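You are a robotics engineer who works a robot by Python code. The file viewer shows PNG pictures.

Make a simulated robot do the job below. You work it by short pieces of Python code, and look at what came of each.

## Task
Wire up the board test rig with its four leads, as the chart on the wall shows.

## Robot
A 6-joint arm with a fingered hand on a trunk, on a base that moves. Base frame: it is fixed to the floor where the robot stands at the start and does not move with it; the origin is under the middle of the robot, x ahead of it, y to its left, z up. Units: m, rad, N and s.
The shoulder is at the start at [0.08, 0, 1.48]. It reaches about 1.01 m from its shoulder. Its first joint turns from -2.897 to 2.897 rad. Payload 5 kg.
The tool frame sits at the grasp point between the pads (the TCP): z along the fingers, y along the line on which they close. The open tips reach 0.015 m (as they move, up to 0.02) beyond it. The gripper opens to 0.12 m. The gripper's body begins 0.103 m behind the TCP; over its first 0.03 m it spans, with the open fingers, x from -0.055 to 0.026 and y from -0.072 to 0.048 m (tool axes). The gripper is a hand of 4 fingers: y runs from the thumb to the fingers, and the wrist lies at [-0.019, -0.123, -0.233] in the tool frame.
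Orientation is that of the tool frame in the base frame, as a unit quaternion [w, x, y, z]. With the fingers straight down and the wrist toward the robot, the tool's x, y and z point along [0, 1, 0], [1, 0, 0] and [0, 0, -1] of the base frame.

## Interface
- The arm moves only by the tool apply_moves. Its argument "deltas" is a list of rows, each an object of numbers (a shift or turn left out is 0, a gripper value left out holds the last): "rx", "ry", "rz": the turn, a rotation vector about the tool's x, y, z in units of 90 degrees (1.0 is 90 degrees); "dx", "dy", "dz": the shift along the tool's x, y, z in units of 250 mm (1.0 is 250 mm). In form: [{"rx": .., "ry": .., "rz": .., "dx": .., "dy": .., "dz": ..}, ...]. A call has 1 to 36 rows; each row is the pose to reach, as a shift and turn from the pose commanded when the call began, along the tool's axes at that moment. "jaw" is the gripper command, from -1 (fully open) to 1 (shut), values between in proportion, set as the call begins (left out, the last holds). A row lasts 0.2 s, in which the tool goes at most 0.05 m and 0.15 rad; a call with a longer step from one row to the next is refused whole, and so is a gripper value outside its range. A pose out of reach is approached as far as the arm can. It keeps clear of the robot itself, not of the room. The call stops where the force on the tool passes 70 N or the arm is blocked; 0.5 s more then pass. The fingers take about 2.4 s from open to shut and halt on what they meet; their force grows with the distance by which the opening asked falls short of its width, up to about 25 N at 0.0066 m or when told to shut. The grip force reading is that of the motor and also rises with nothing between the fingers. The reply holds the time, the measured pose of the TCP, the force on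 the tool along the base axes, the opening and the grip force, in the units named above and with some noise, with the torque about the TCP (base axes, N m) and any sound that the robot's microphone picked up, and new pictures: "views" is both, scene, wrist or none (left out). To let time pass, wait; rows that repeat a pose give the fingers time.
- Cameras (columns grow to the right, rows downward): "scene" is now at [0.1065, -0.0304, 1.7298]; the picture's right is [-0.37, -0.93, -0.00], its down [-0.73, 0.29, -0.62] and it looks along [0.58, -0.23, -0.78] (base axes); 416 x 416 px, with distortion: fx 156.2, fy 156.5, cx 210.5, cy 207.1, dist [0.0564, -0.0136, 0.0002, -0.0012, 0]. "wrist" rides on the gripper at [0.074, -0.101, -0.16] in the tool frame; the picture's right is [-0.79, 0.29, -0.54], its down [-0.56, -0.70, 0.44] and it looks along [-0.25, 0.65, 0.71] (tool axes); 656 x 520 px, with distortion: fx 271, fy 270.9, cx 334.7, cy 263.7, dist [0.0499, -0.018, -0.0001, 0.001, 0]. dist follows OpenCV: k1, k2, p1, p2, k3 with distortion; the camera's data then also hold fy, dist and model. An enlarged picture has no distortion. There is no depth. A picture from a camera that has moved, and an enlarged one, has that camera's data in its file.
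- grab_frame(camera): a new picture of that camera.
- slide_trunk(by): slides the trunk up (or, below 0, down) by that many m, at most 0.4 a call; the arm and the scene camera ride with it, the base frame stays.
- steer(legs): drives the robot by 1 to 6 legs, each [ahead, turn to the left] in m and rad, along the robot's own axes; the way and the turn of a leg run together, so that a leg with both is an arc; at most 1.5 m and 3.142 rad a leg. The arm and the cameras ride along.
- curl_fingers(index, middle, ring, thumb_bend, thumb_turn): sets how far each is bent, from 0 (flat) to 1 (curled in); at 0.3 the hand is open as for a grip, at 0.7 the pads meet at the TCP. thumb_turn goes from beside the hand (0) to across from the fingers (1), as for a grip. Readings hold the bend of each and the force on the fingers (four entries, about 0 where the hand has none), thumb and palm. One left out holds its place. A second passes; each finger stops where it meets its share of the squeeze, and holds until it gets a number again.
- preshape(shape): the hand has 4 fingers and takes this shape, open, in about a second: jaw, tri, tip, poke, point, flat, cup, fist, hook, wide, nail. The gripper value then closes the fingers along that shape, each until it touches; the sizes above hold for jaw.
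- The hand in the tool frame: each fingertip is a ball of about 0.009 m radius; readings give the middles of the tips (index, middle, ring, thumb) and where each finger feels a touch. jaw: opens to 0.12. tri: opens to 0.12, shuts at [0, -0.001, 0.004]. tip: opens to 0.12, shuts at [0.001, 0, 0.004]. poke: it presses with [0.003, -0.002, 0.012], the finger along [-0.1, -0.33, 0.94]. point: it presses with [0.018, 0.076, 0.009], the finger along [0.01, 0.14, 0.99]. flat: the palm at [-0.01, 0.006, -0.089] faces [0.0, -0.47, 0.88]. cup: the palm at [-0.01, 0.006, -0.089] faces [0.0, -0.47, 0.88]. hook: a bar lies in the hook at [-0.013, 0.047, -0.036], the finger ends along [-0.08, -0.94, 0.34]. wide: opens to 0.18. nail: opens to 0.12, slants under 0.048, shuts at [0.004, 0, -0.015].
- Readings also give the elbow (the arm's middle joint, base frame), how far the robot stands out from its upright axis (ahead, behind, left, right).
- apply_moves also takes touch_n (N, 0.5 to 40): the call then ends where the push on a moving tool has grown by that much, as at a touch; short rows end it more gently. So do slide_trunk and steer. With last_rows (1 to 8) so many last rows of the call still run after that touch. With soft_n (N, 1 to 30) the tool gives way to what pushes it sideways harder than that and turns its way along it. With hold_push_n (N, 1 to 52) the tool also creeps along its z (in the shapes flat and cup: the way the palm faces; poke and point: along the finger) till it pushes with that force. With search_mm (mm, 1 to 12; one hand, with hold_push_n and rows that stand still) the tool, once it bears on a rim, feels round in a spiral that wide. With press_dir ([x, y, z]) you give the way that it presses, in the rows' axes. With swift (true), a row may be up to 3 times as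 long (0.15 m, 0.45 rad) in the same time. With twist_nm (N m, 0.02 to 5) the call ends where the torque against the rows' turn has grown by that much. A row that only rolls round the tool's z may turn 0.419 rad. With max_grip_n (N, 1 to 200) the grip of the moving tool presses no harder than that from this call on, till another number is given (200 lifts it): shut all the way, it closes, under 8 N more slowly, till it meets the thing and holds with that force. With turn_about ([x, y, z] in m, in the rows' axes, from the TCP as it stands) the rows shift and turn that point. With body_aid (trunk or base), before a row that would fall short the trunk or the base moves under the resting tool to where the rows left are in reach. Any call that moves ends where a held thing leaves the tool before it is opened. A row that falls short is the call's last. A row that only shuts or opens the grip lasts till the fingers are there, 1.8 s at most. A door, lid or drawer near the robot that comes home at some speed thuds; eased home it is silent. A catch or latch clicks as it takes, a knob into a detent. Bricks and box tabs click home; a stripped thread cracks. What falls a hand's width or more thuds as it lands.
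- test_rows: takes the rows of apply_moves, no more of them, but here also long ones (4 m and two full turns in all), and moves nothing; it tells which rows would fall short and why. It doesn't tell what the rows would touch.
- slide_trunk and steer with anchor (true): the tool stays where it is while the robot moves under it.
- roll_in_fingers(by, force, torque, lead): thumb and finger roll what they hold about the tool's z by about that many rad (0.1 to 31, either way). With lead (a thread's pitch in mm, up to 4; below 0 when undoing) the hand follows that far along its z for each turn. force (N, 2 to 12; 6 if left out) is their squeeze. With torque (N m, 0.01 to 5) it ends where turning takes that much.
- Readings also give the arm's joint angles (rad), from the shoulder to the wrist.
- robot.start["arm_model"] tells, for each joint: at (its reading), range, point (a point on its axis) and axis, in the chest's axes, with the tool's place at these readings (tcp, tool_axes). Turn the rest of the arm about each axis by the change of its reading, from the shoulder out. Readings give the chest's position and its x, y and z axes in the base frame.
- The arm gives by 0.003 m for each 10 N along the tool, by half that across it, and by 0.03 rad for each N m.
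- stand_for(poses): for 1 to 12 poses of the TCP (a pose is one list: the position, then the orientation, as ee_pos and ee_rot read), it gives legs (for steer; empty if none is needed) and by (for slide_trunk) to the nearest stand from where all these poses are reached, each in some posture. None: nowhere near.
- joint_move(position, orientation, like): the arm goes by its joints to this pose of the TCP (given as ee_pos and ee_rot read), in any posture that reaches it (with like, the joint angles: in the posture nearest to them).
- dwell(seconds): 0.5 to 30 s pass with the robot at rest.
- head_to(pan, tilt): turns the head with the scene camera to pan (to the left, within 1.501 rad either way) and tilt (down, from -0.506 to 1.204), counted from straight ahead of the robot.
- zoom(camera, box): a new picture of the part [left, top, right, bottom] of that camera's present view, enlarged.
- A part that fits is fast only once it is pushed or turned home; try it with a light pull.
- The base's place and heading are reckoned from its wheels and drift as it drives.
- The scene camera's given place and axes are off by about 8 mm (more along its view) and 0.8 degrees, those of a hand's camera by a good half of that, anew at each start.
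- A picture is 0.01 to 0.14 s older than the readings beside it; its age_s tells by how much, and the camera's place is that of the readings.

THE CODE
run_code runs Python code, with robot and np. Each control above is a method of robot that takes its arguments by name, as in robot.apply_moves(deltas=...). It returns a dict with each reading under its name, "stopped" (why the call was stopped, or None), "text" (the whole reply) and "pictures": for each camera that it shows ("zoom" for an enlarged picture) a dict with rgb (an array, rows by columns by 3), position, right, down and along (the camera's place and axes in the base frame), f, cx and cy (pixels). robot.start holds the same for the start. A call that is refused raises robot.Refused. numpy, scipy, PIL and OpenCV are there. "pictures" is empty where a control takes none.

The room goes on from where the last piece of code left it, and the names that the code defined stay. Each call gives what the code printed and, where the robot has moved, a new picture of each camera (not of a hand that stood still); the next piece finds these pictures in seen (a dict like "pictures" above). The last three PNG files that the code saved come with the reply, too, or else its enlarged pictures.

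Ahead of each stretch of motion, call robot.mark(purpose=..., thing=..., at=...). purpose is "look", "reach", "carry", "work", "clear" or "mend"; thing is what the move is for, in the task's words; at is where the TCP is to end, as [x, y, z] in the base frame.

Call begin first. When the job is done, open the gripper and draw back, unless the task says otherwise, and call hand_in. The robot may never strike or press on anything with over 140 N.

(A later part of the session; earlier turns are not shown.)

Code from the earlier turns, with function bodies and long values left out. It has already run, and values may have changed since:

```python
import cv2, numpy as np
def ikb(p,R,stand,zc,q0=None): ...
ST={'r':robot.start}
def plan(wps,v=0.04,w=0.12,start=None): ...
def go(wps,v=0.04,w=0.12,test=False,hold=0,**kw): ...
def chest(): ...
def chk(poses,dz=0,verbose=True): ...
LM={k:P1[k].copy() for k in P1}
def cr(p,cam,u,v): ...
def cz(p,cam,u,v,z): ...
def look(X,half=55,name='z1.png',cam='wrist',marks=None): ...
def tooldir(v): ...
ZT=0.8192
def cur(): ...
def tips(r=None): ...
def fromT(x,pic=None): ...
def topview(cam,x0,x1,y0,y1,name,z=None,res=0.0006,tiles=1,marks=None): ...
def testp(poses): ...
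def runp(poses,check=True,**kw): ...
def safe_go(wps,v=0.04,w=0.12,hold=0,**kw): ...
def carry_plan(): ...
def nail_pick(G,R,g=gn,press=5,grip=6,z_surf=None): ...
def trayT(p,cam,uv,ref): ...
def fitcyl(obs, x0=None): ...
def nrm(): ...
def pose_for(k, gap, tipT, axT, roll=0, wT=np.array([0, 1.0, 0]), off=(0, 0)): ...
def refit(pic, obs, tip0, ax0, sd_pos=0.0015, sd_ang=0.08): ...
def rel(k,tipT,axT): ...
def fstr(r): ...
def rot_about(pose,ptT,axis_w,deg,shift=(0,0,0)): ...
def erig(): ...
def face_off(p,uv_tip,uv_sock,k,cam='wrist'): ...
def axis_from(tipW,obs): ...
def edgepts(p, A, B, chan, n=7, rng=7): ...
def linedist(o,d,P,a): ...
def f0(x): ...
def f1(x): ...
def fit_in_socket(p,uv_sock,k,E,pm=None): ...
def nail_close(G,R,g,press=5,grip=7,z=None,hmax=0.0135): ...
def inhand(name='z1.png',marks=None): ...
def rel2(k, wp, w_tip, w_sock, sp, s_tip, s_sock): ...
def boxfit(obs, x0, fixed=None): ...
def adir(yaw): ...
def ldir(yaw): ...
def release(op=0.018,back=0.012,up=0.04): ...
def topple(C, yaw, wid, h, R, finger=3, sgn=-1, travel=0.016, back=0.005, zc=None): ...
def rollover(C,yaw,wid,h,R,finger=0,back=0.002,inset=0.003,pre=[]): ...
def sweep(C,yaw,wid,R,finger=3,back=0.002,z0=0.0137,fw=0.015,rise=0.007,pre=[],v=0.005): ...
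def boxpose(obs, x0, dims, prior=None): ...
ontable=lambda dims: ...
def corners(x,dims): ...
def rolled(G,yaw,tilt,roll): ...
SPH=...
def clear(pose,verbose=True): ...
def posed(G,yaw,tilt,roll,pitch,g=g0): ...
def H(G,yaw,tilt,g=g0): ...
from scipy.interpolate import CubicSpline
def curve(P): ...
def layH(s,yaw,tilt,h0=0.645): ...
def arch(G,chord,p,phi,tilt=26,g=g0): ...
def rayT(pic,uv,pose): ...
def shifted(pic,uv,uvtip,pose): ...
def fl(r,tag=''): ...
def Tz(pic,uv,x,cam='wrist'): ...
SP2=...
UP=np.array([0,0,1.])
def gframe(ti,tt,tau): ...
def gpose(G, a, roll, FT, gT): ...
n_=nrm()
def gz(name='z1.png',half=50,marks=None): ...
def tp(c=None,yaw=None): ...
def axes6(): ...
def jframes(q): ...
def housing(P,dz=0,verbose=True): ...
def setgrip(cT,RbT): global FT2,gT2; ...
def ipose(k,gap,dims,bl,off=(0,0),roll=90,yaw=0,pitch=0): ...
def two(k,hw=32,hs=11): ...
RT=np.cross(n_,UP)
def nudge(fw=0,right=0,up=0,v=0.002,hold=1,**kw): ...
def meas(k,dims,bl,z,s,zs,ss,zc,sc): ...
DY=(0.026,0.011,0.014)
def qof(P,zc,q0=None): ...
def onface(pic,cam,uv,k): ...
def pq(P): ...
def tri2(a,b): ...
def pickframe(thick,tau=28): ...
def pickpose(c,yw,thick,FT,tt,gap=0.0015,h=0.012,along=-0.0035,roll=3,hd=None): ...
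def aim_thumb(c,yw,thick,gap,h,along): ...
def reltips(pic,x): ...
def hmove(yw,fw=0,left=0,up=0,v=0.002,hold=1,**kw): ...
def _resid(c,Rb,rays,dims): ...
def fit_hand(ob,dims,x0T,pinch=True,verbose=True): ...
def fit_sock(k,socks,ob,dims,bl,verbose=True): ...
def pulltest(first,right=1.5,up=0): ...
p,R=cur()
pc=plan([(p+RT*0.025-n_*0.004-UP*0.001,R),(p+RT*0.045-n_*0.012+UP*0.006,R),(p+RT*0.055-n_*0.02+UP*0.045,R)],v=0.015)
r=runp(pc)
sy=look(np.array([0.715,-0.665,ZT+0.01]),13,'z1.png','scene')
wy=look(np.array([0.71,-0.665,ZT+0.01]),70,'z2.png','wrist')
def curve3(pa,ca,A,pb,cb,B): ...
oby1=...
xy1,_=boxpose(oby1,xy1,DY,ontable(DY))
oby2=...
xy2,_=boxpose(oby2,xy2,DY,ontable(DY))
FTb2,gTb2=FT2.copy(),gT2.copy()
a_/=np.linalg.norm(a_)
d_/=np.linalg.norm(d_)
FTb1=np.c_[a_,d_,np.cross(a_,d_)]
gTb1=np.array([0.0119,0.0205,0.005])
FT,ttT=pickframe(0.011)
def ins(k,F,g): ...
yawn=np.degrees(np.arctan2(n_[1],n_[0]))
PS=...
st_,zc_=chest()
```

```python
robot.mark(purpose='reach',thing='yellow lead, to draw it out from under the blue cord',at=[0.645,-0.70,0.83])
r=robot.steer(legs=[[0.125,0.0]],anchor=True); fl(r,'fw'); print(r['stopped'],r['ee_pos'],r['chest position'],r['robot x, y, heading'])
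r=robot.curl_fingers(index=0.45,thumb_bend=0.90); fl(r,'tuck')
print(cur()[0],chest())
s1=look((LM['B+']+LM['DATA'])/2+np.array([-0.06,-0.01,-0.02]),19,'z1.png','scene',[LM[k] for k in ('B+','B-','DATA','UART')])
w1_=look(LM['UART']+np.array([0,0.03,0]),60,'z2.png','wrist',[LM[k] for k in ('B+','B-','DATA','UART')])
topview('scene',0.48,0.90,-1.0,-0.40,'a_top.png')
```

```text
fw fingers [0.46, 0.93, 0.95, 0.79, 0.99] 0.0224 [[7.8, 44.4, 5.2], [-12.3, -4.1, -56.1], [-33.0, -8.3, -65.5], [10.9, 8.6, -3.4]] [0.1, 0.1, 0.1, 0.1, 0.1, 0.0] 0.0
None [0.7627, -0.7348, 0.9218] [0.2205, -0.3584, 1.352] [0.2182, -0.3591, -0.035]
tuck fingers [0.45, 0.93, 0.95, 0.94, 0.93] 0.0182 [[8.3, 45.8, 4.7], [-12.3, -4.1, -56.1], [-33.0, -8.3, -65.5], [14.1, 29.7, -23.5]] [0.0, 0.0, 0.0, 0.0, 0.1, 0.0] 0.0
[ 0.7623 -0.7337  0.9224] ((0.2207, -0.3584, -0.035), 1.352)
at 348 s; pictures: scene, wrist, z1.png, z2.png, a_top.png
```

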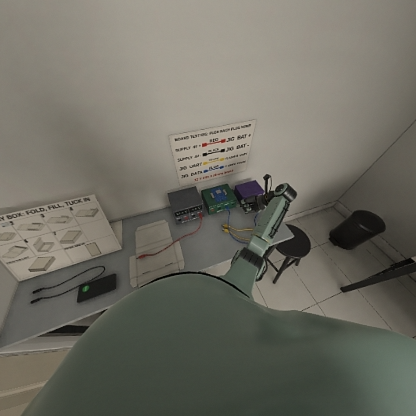

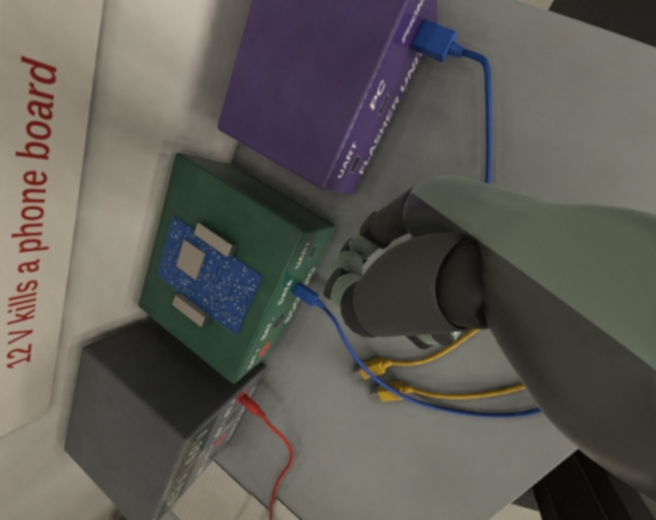

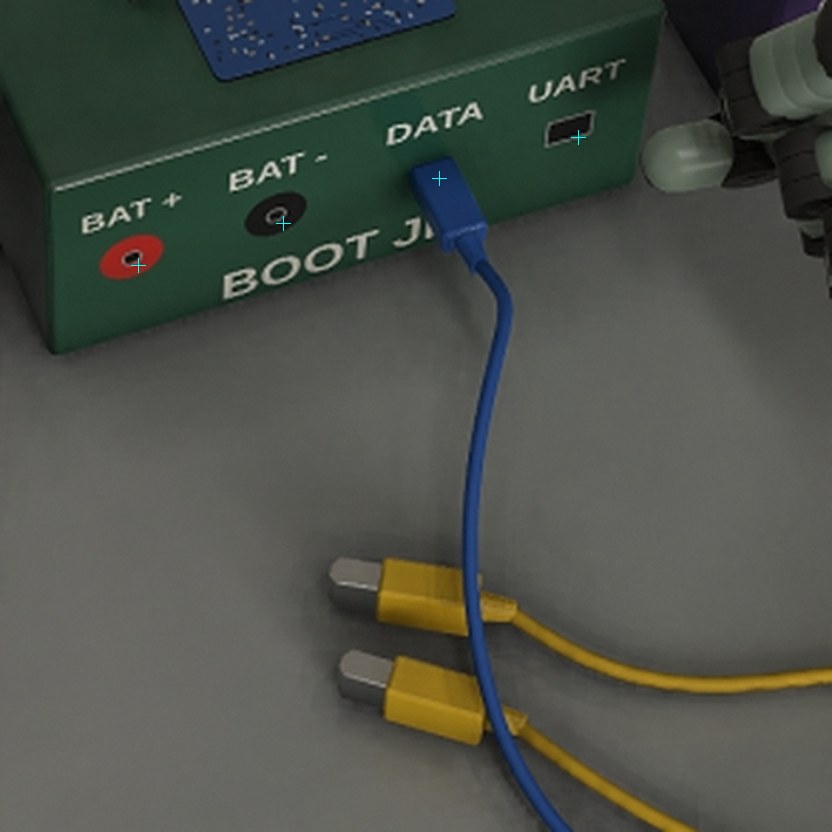

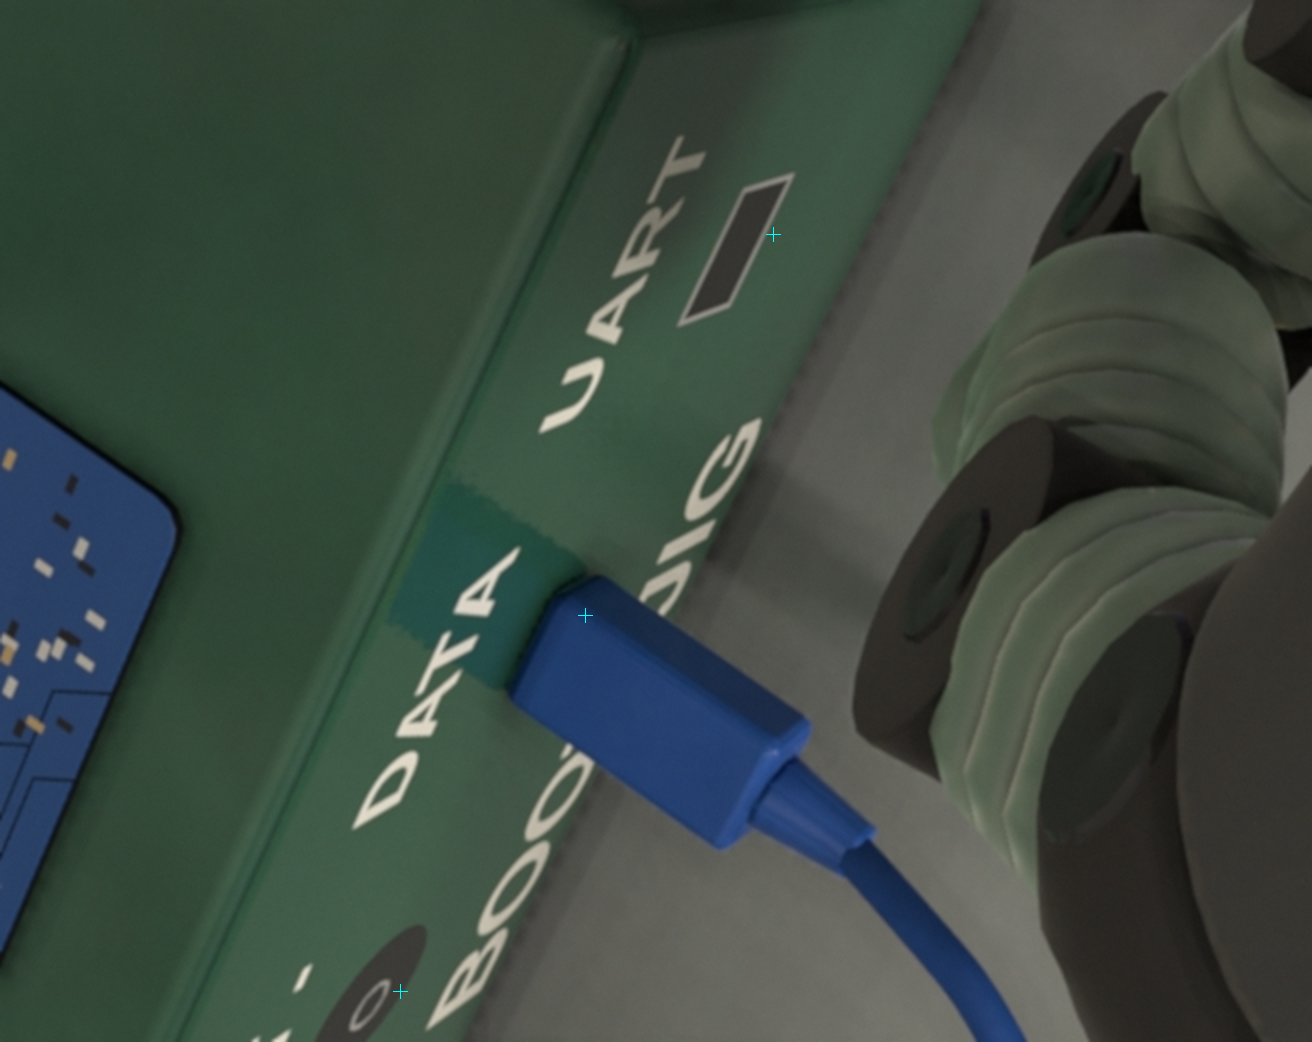

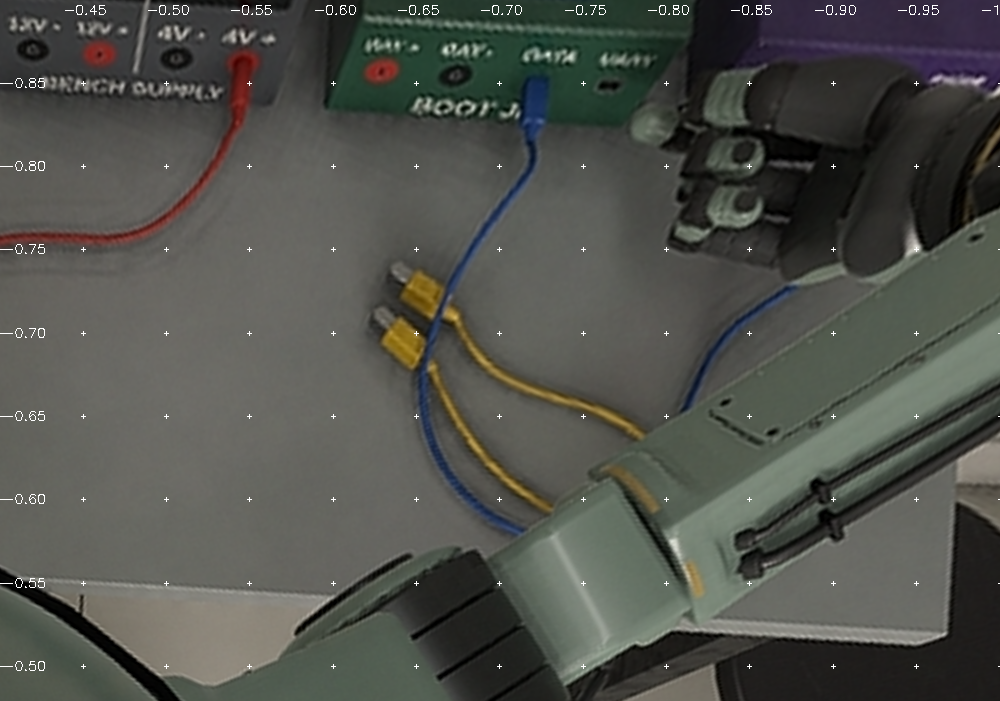

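```python
ds=[]
for k,uw,us in (('UART',(737,250),(570,130)),('B-',(370,1005),(276,215))):
    X,e=tri2(cr(w1_,'wrist',*uw),cr(s1,'scene',*us)); ds.append(X-LM[k]); print(k,((X-LM[k])*1e3).round(1),np.round(np.array(e)*1e3,2))
dL=np.mean(ds,0); dL[2]=0
for k in LM: LM[k]=LM[k]+dL
CP=np.array([cz(s1,'scene',u,v,ZT+0.0022) for u,v in [(700,685),(760,683),(830,676)]]); print(CP.round(4))
f=np.array(ST['r']['fingertips']); iT=f[0].copy()
SPH['iTip']=(tuple(f[0]),0.009); SPH['tTip']=(tuple(f[3]),0.011); SPH['tIP']=((0.012,0.0,-0.037),0.013); SPH['iDIP']=((0.008,0.051,-0.008),0.0115); SPH['iPIP']=((0.009,0.058,-0.035),0.0125)
FTd,_=gframe(np.array([0.008,0.034,0.005]),np.array([0.008,0.010,-0.0045]),20)
Cd=CP[1]*0.5+CP[2]*0.5
Ptouch=gpose([Cd[0],Cd[1],ZT+0.013],adir(72),3,FTd,iT); clear(Ptouch); print()
Ph=(Ptouch[0]+UP*0.022,Ptouch[1])
p,R=cur(); Gc=p+R@iT
car=[gpose([0.725,-0.745,0.915],adir(25),62,FTd,iT),gpose([0.675,-0.73,0.885],adir(58),18,FTd,iT),Ph]
pc=plan(car,v=0.035,w=0.13); print(len(pc)); chk(pc); print(testp(pc))
for P in pc[::2]: clear(P); print((P[0]+P[1]@iT).round(3))
```

```text
UART [1.7 2.  2.4] [0.06 0.06]
B- [1.6 1.5 2.5] [0.17 0.17]
[[ 0.6692 -0.7071  0.8214]
 [ 0.6635 -0.7216  0.8214]
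 [ 0.658  -0.7392  0.8214]]
table iTip 4  box iDIP 150 
16
n 16 worst 0.0423 min [ 0.85  0.03  1.35  0.24 -2.01 -0.7 ] max [ 1.25  0.59  2.05  0.91 -1.42  0.95] end [ 1.25  0.03  1.83  0.91 -1.42 -0.7 ]
would fall short: row 3, 4, 5, 6, 7 (row 3: joint 5 at its end (1 is at the shoulder); short by 0.011 m and 0.087 rad; another posture of the arm reaches the last pose; with body_aid the robot looks for a place from which the rows are in reach)
table iDIP 62  box iTip 36 [ 0.775 -0.753  0.891]
table iTip 80  box iDIP 65 [ 0.748 -0.747  0.908]
table iTip 87  box iDIP 89 [ 0.724 -0.745  0.915]
table iTip 88  box iDIP 102 [ 0.71  -0.743  0.916]
table iTip 79  box iDIP 114 [ 0.696 -0.739  0.907]
table iTip 66  box iDIP 126 [ 0.683 -0.734  0.894]
table iTip 51  box iDIP 138 [ 0.672 -0.729  0.88 ]
table iTip 31  box iDIP 148 [ 0.662 -0.73   0.859]
at 348 s; pictures: scene, wrist
```

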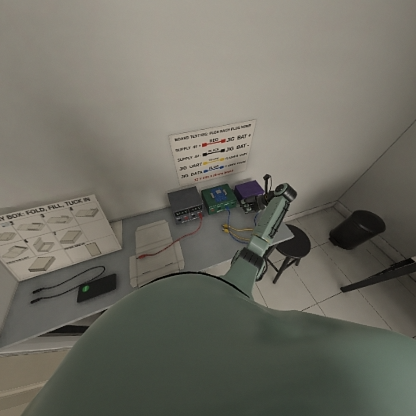

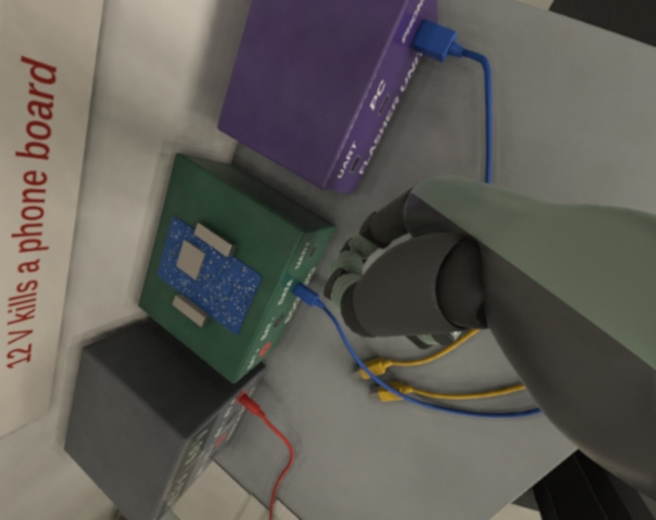

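```python
def allok(pc):
    t=testp(pc); print(t); return 'every row' in str(t)
ok=False
for w1,w2 in ((([0.745,-0.755,0.885],2,52),([0.695,-0.738,0.868],35,10)),(([0.75,-0.755,0.885],-5,48),([0.705,-0.74,0.868],25,4))):
    car=[gpose(w1[0],adir(w1[1]),w1[2],FTd,iT),gpose(w2[0],adir(w2[1]),w2[2],FTd,iT),Ph]
    pc=plan(car,v=0.035,w=0.13); chk(pc)
    for P in pc[::2]: clear(P); print((P[0]+P[1]@iT).round(3))
    if allok(pc): ok=True; break
if ok:
    r=runp(pc+[pc[-1]]); fl(r,'hover'); print(r['stopped'])
    print(tips()[0],Cd)
    za=look(Cd+UP*0.01,60,'z1.png','wrist',[Cd,tips()[0]])
    sa=look(Cd+UP*0.01,14,'z2.png','scene',[Cd,tips()[0]])
```

```text
n 19 worst 0.0 min [ 0.73 -0.11  1.37 -0.02 -1.95 -0.7 ] max [ 1.25  0.57  2.1   0.91 -1.11  1.06] end [ 1.25  0.03  1.83  0.91 -1.42 -0.7 ]
table iDIP 56  box iTip 32 [ 0.779 -0.755  0.886]
table iTip 57  box iTip 46 [ 0.765 -0.755  0.885]
table iTip 57  box iTip 63 [ 0.748 -0.755  0.885]
table iTip 55  box iTip 72 [ 0.739 -0.753  0.884]
table iTip 49  box iTip 86 [ 0.725 -0.749  0.878]
table iTip 43  box iDIP 102 [ 0.709 -0.743  0.871]
table iTip 39  box iDIP 118 [ 0.694 -0.737  0.867]
table iTip 33  box iDIP 129 [ 0.683 -0.732  0.861]
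table iTip 28  box iDIP 141 [ 0.669 -0.731  0.856]
table iTip 26  box iDIP 150 [ 0.661 -0.73   0.854]
every row is in reach
hover fingers [0.45, 0.93, 0.95, 0.94, 0.93] 0.0187 [[8.3, 45.8, 4.7], [-12.3, -4.1, -56.1], [-33.0, -8.3, -65.5], [13.5, 29.9, -23.0]] [0.0, 0.0, 0.0, 0.0, 0.0, 0.0] 0.1
None
[ 0.6609 -0.7316  0.8546] [ 0.6607 -0.7304  0.8214]
at 353 s; pictures: scene, wrist, z1.png, z2.png
```

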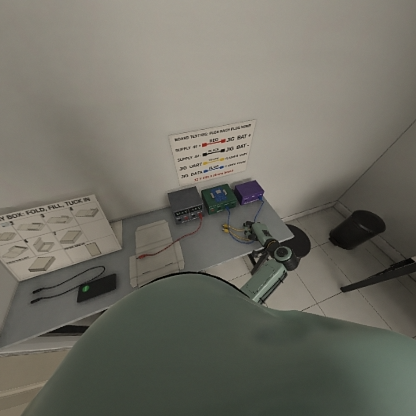

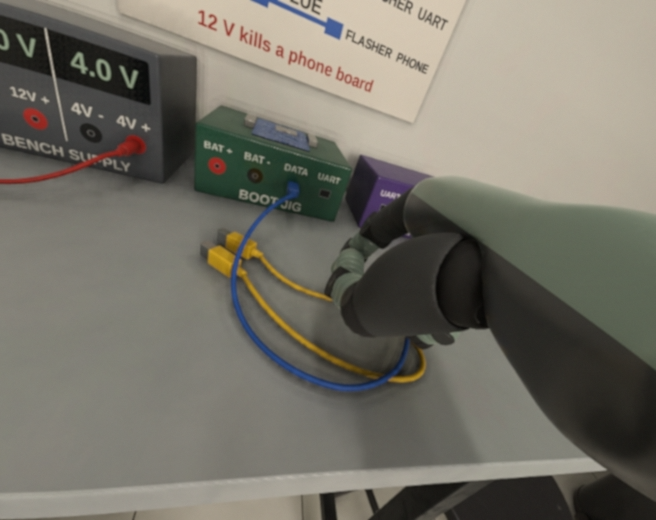

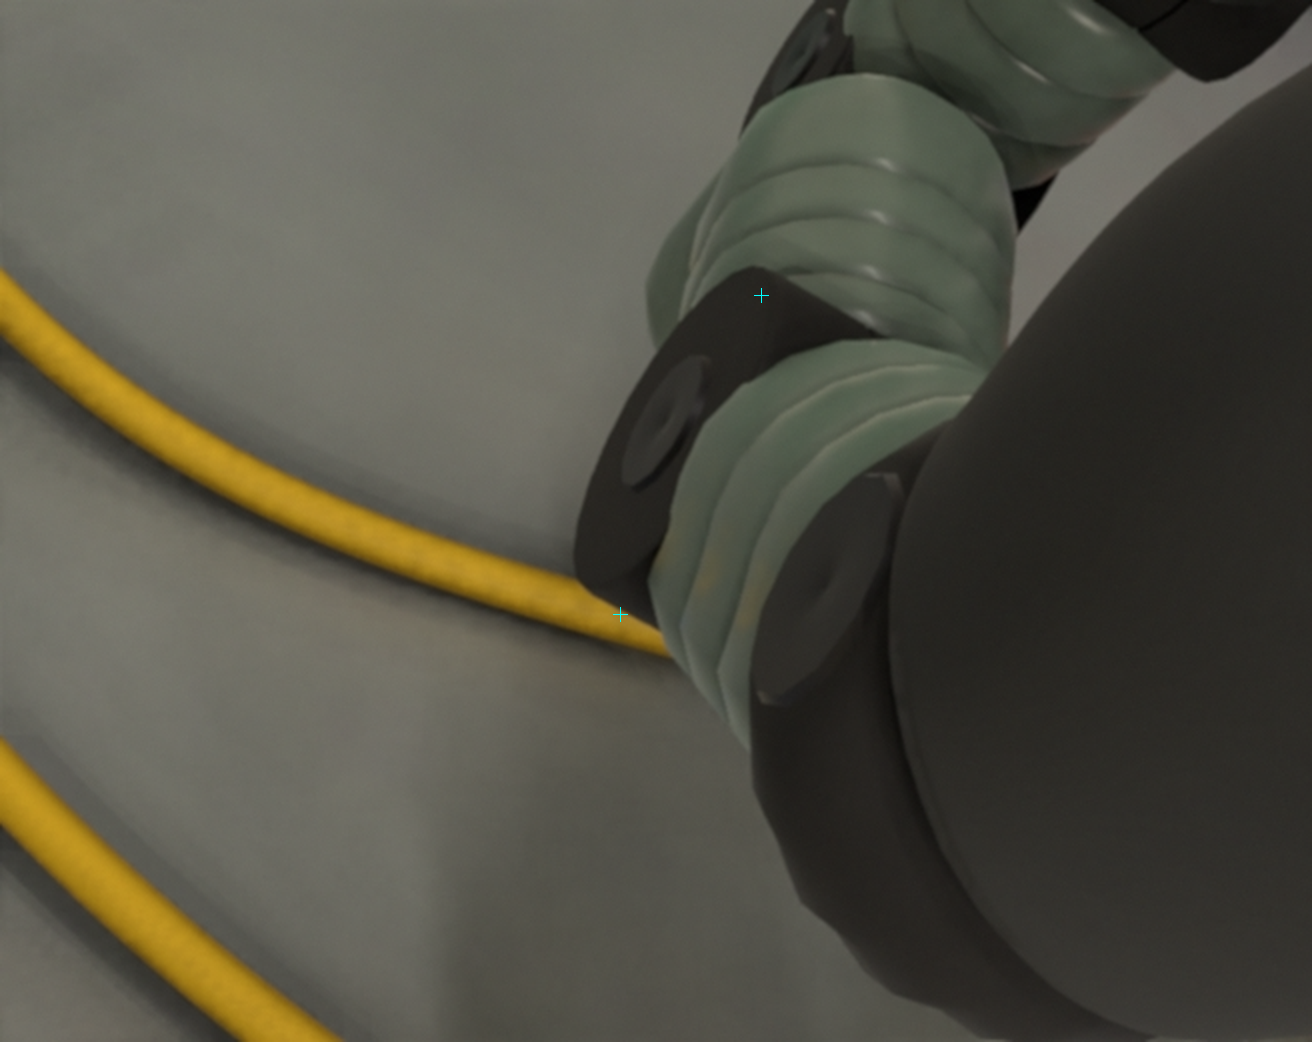

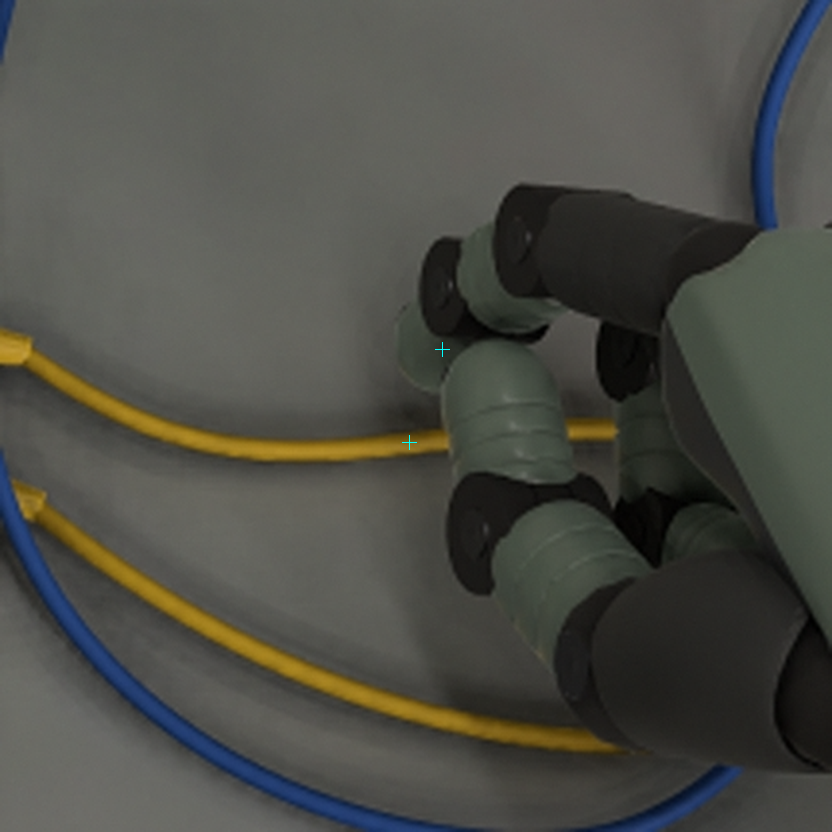

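```python
T=tips(); p,R=cur()
tg=p+np.r_[Cd[:2]-T[0][:2],0]; tg[2]=p[2]-(T[0][2]-ZT-0.009)
r=go([(np.r_[tg[:2],p[2]-0.012],R),(tg,R)],v=0.004,touch_n=1.8); fl(r,'touch'); print(r['stopped'],r['contact_force'],r.get('touch'))
T=tips(); print(T[0],(T[0][2]-ZT)*1e3)
if r.get('touch') and r['touch'][0]:
    p,R=cur(); print('touch pt',p+R@np.array(r['touch'][0])-np.r_[Cd[:2],ZT])
sa=look(Cd+UP*0.01,10,'z2.png','scene')
```

```text
STOPPED stopped in row 8: the force on the tool changed by as much as was asked; the commanded pose now lies on the row's line, as far along as the tool got
touch fingers [0.45, 0.93, 0.95, 0.94, 0.93] 0.0189 [[8.1, 47.1, 5.8], [-12.3, -4.1, -56.1], [-33.0, -8.3, -65.5], [13.5, 29.9, -23.0]] [0.0, 0.1, 0.1, 0.1, 0.0, 0.0] 0.0
stopped in row 8: the force on the tool changed by as much as was asked; the commanded pose now lies on the row's line, as far along as the tool got [-0.6, 0.1, 0.9] None
[ 0.6629 -0.7307  0.8318] 12.620134228663593
at 355 s; pictures: scene, wrist, z2.png
```

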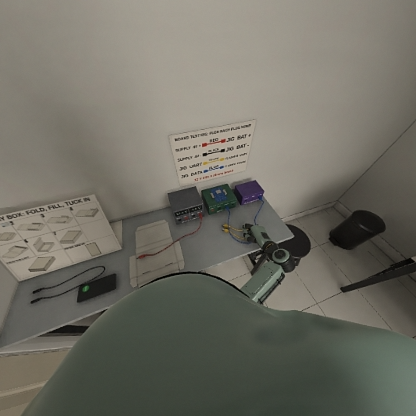

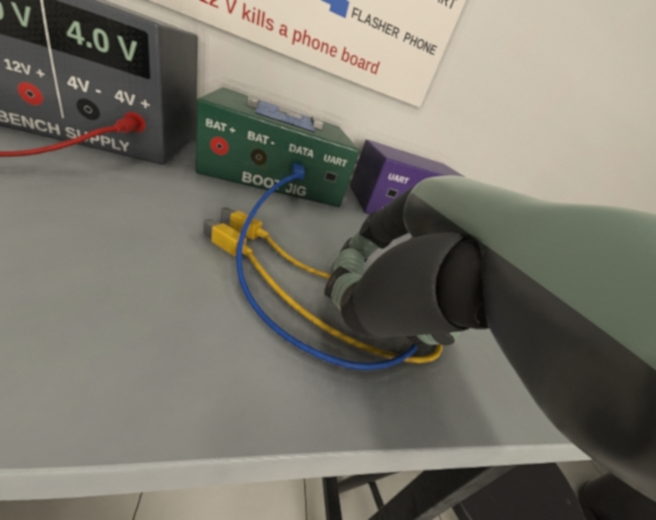

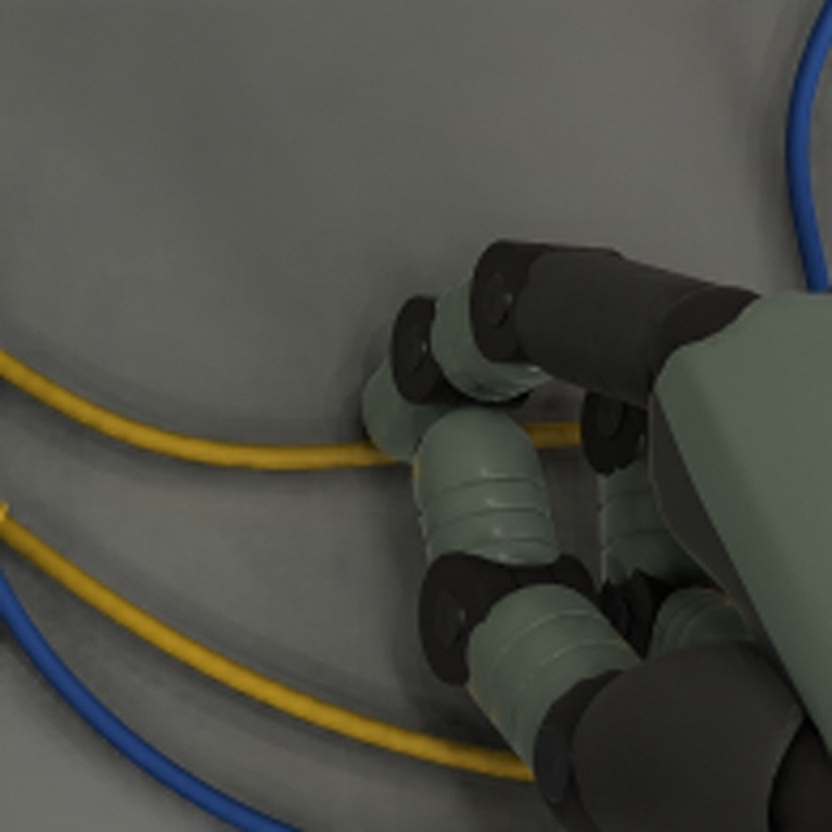

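```python
p,R=cur(); d0=np.array([-0.001,0,0])
wp=[(p+d0+np.array([-0.004,-0.02,0]),R),(p+d0+np.array([0.0005,-0.043,0]),R),(p+d0+np.array([0.013,-0.065,0]),R)]
robot.mark(purpose='work',thing='draw the yellow lead out from under the blue cord',at=list(map(float,wp[-1][0])))
pc=[(p+d0,R)]*3+plan(wp,v=0.006,start=(p+d0,R)); chk(pc)
r=runp(pc,hold_push_n=2.5,press_dir=tooldir(-UP)); fl(r,'drag'); print(r['stopped'],r['contact_force'],r.get('touch'),tips()[0])
sa=look(np.array([0.69,-0.735,ZT]),19,'z2.png','scene')
wa=look(np.array([0.69,-0.72,ZT]),85,'z1.png','wrist')
```

```text
n 16 worst 0.0 min [ 1.25  0.02  1.57  0.93 -1.39 -0.79] max [ 1.28  0.19  1.77  0.94 -1.36 -0.75] end [ 1.26  0.19  1.57  0.94 -1.36 -0.79]
drag fingers [0.45, 0.93, 0.95, 0.94, 0.93] 0.0185 [[8.0, 45.6, 5.3], [-12.3, -4.1, -56.1], [-33.0, -8.3, -65.5], [13.5, 29.9, -23.0]] [0.0, 0.0, 0.1, 0.1, 0.1, 0.0] 0.1
None [-0.7, 0.6, 2.5] None [ 0.6725 -0.7941  0.8289]
at 358 s; pictures: scene, wrist, z2.png, z1.png
```

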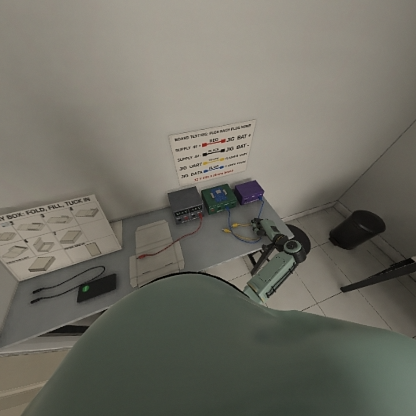

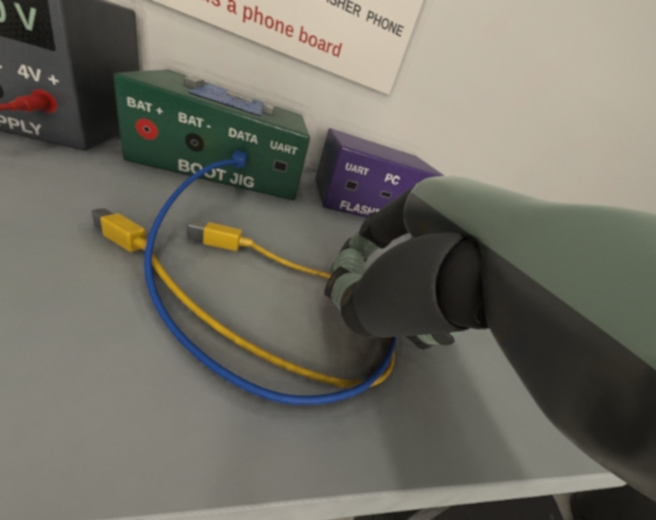

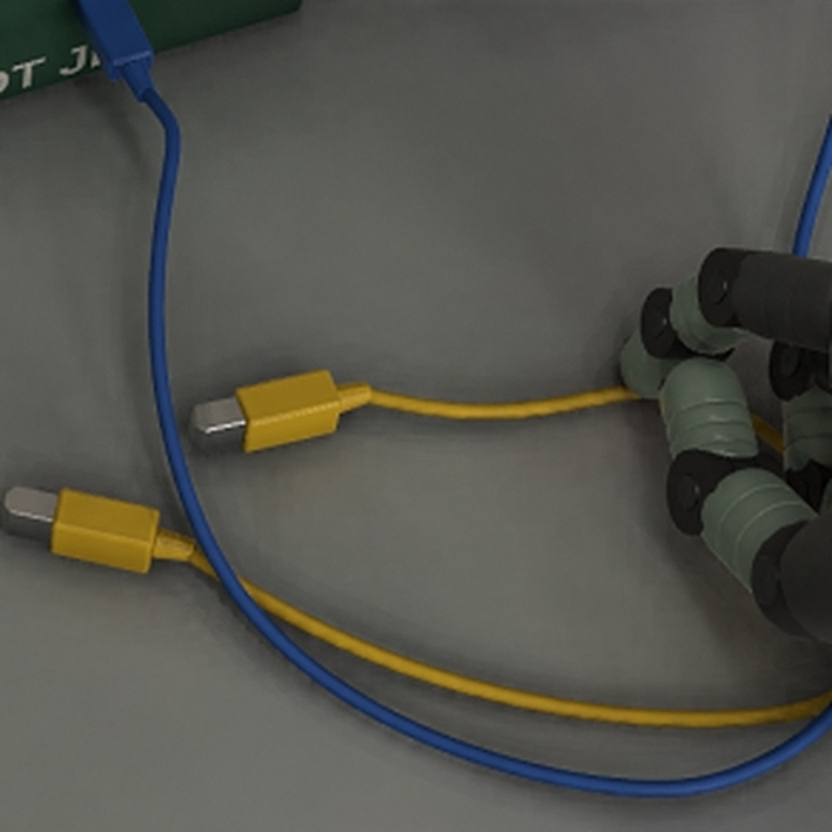

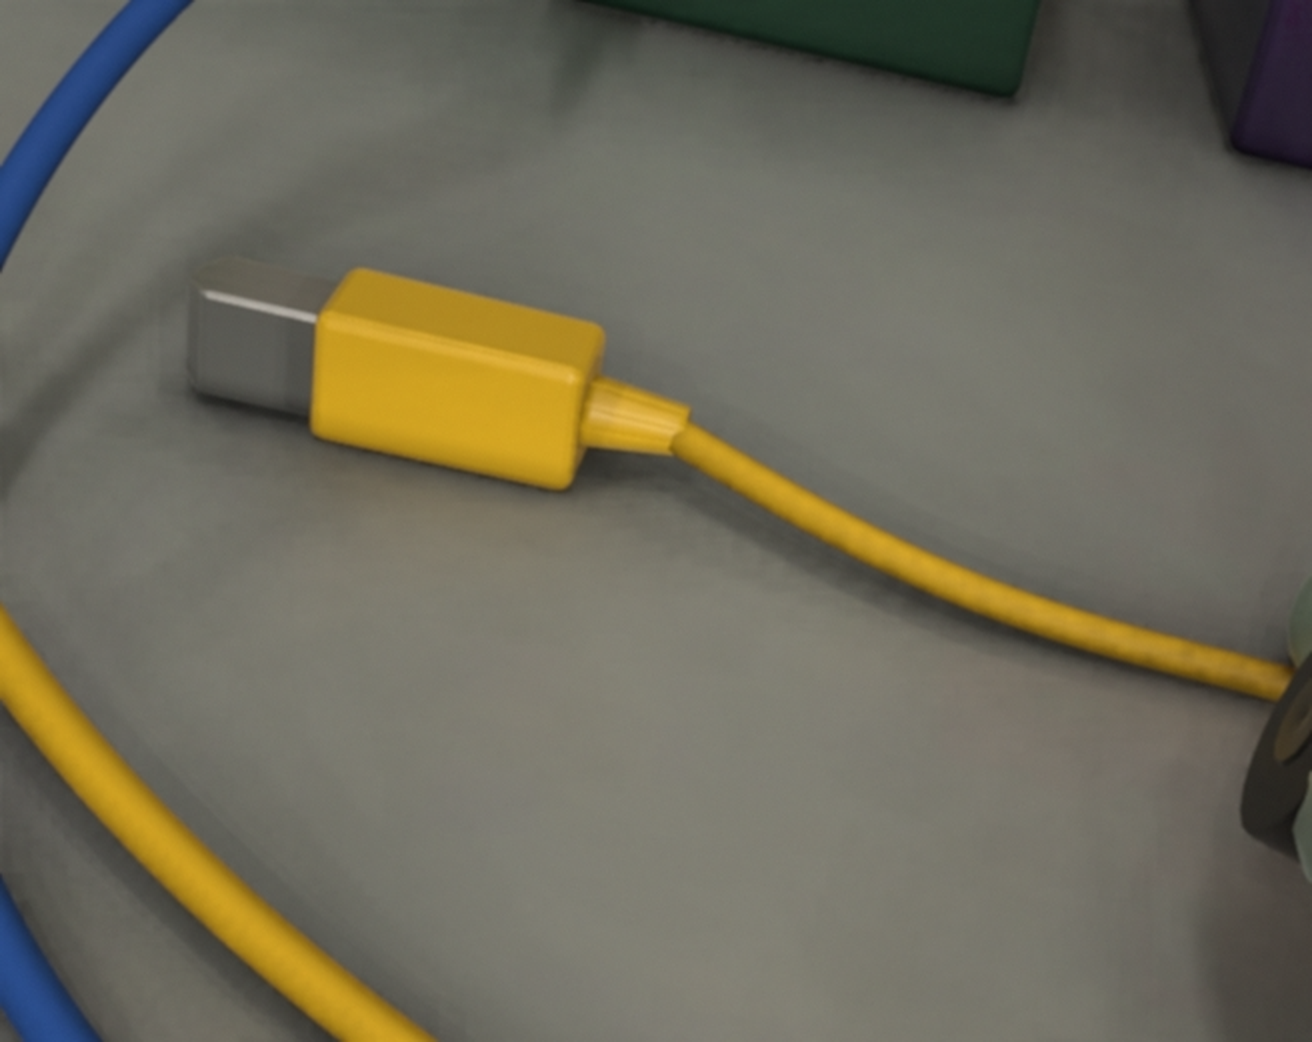

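```python
p,R=cur()
robot.mark(purpose='reach',thing='yellow lead, first plug',at=[0.68,-0.70,0.82])
r=go([(p+np.array([0.001,0.006,0.025]),R),(p+np.array([0.004,0.02,0.038]),R)],v=0.015)
r=robot.curl_fingers(index=0.465,thumb_bend=0.795,thumb_turn=0.945); fl(r,'set')
sa=look(np.array([0.70,-0.695,ZT]),11,'z2.png','scene')
wa=look(np.array([0.695,-0.705,ZT+0.007]),45,'z1.png','wrist')
```

```text
set fingers [0.46, 0.93, 0.95, 0.8, 0.99] 0.0209 [[7.8, 44.7, 4.7], [-12.3, -4.1, -56.1], [-33.0, -8.3, -65.5], [11.2, 11.0, -6.6]] [0.0, 0.1, 0.0, 0.0, 0.1, 0.0] 0.0
at 361 s; pictures: scene, wrist, z2.png, z1.png
```

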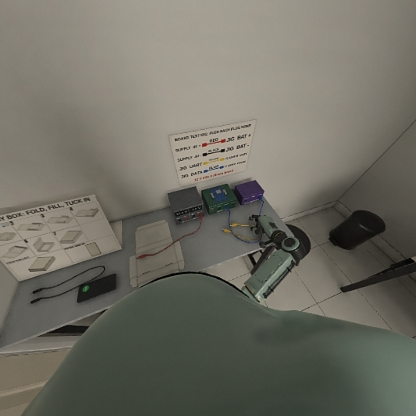

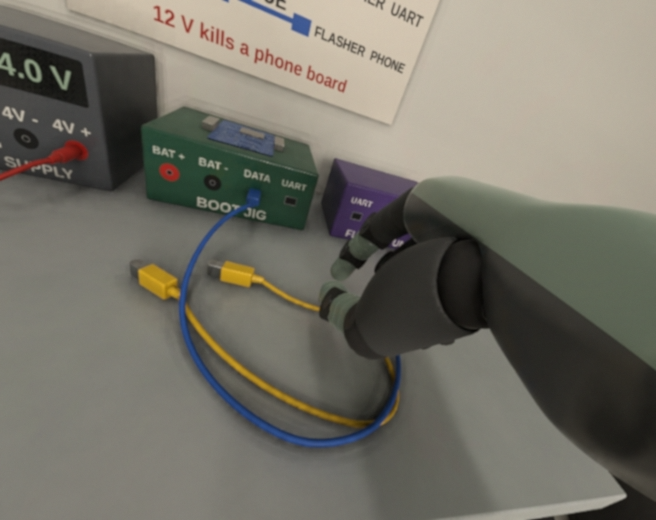

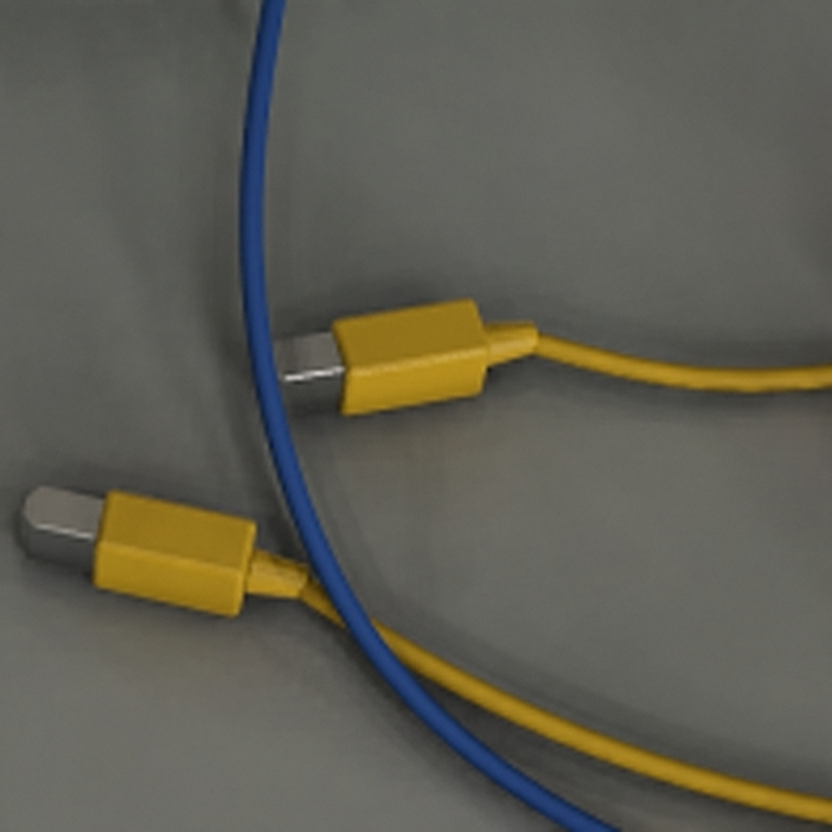

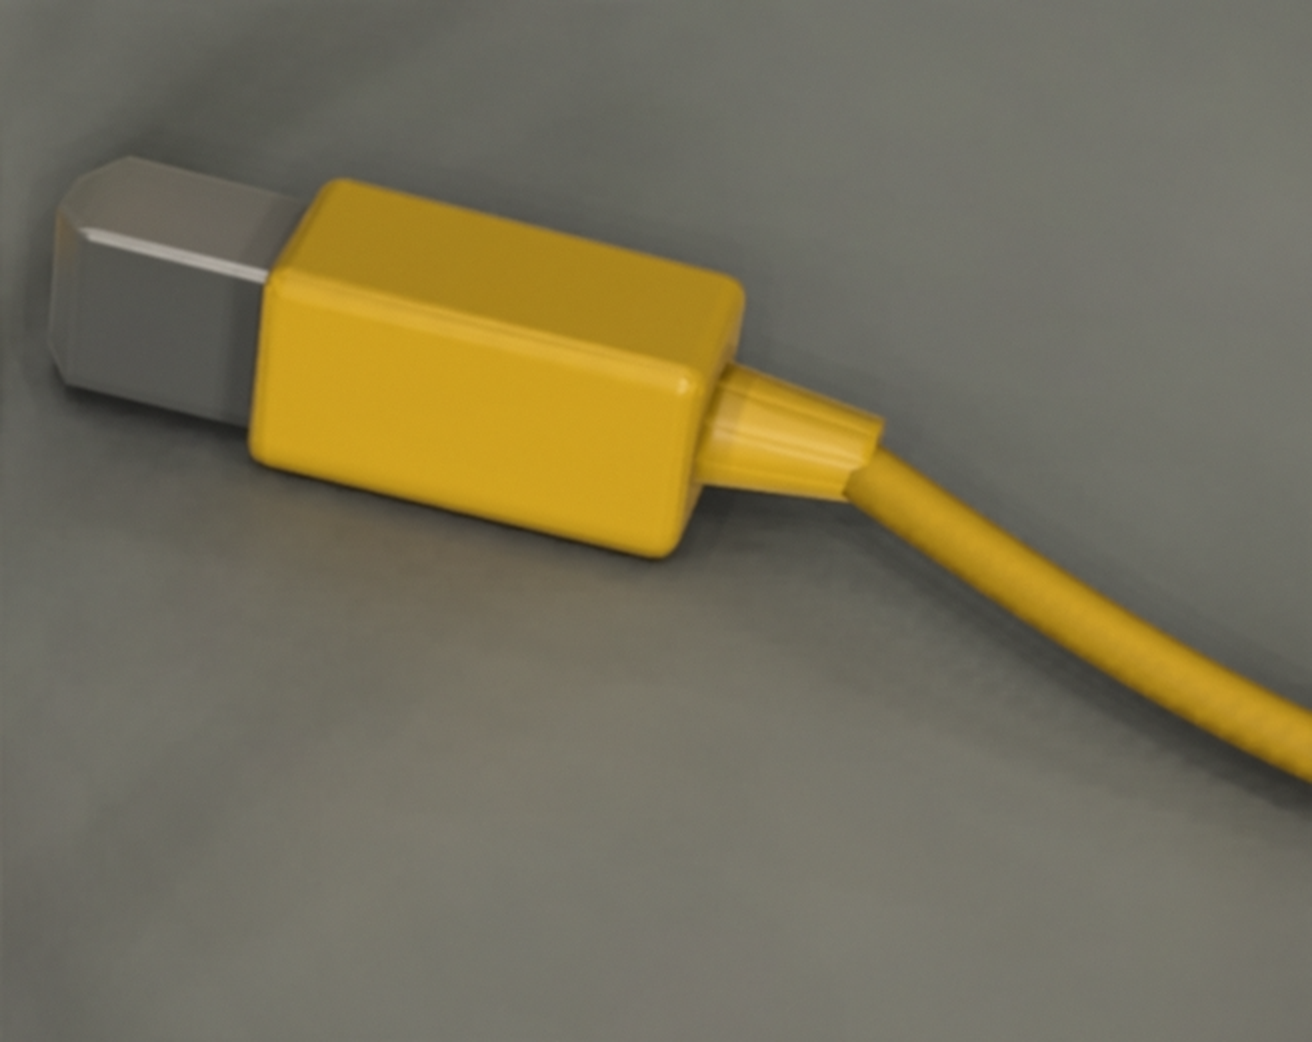

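```python
obw=[(wa,'wrist',(336,173),(1,-1,1)),(wa,'wrist',(268,277),(1,1,1)),(wa,'wrist',(246,464),(1,1,-1)),(wa,'wrist',(751,282),(-1,-1,1)),(wa,'wrist',(697,385),(-1,1,1)),(wa,'wrist',(670,564),(-1,1,-1))]
obs_=[(sa,'scene',(332,320),(1,-1,1)),(sa,'scene',(345,368),(1,1,1)),(sa,'scene',(342,417),(1,1,-1)),(sa,'scene',(476,297),(-1,-1,1)),(sa,'scene',(489,345),(-1,1,1)),(sa,'scene',(482,394),(-1,1,-1))]
x0=np.array([0.697,-0.692,ZT+0.007,1.33,0,0])
xw,_=boxpose(obw,x0,DY,ontable(DY)); xs_,_=boxpose(obs_,x0,DY,ontable(DY)); xj,_=boxpose(obw+obs_,x0,DY,ontable(DY))
X=[tri2(cr(wa,'wrist',*a[2]),cr(sa,'scene',*b[2]))[0] for a,b in zip(obw,obs_)]
print([round(np.linalg.norm(X[i]-X[j])*1e3,1) for i,j in ((0,3),(1,4),(2,5),(0,1),(3,4),(1,2),(4,5))],[round((x[2]-ZT)*1e3,1) for x in X])
f=np.array(ST['r']['fingertips'])
SPH.update(SP2); SPH['iTip']=(tuple(f[0]),0.009); SPH['tTip']=(tuple(f[3]),0.009)
FT,ttT=pickframe(0.011); print(FT.T.round(2))
ywY=np.degrees(xw[3])
Pd=pickpose(xw,ywY,0.011,FT,ttT,gap=0.003,h=0.016,along=-0.0055,roll=4)
Ph=(Pd[0]+UP*0.018-adir(ywY)*0.006,Pd[1])
pc=plan([Ph,Pd],v=0.012,w=0.06); chk(pc); clear(Pd); print()
```

```text
centre [ 0.7075 -0.6958] z-ZT 7.2 yaw,pitch,roll [74.  -1.6  0.5] rms 0.57
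centre [ 0.7077 -0.6965] z-ZT 7.6 yaw,pitch,roll [76.2 -0.3  5.7] rms 0.25
centre [ 0.7076 -0.6959] z-ZT 7.2 yaw,pitch,roll [74.7 -1.3  1.3] rms 0.71
[np.float64(25.6), np.float64(25.5), np.float64(25.4), np.float64(9.7), np.float64(9.7), np.float64(13.0), np.float64(13.3)] [np.float64(14.6), np.float64(13.7), np.float64(0.9), np.float64(14.8), np.float64(14.0), np.float64(0.8)]
[[ 0.88 -0.11  0.47]
 [-0.12  0.9   0.42]
 [-0.47 -0.43  0.78]]
n 10 worst 0.0 min [ 1.15  0.11  1.59  0.92 -1.41 -0.77] max [ 1.23  0.15  1.72  1.09 -1.34 -0.67] end [ 1.15  0.11  1.59  1.09 -1.34 -0.77]
table tTip 7  box iTip 91
at 361 s; pictures: none, as the robot has not moved
```

```python
DY=(0.0256,0.0102,0.0137)
xw,_=boxpose(obw,x0,DY,ontable(DY)); ywY=74.5
Pd=pickpose(xw,ywY,0.0102,FT,ttT,gap=0.003,h=0.0145,along=-0.0055,roll=4)
Ph=(Pd[0]+UP*0.019-adir(ywY)*0.006,Pd[1])
pc=plan([Ph],v=0.014,w=0.06)+plan([Pd],v=0.006,start=Ph)
if allok(pc):
    r=runp(pc+[pc[-1]],max_grip_n=6); fl(r,'down'); print(r['stopped'],r['contact_force'],r.get('touch'))
    tp(xw[:3],ywY)
    zb=gz('z1.png',45)
```

```text
centre [ 0.7071 -0.6958] z-ZT 7.5 yaw,pitch,roll [74.3 -1.4  0.7] rms 0.86
every row is in reach
down fingers [0.46, 0.93, 0.95, 0.79, 0.98] 0.0221 [[7.8, 44.7, 4.7], [-12.3, -4.1, -56.1], [-33.0, -8.3, -65.5], [11.5, 8.7, -5.3]] [0.0, 0.0, 0.0, 0.1, 0.8, 0.1] 0.5
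None [-0.1, -0.6, 1.3] [None, None, None, [0.0051, 0.0092, 0.0064]]
index along -6.5 left -17.6 h 16.9
thumb along -4.1 left 19.7 h 13.6
at 364 s; pictures: scene, wrist, z1.png
```

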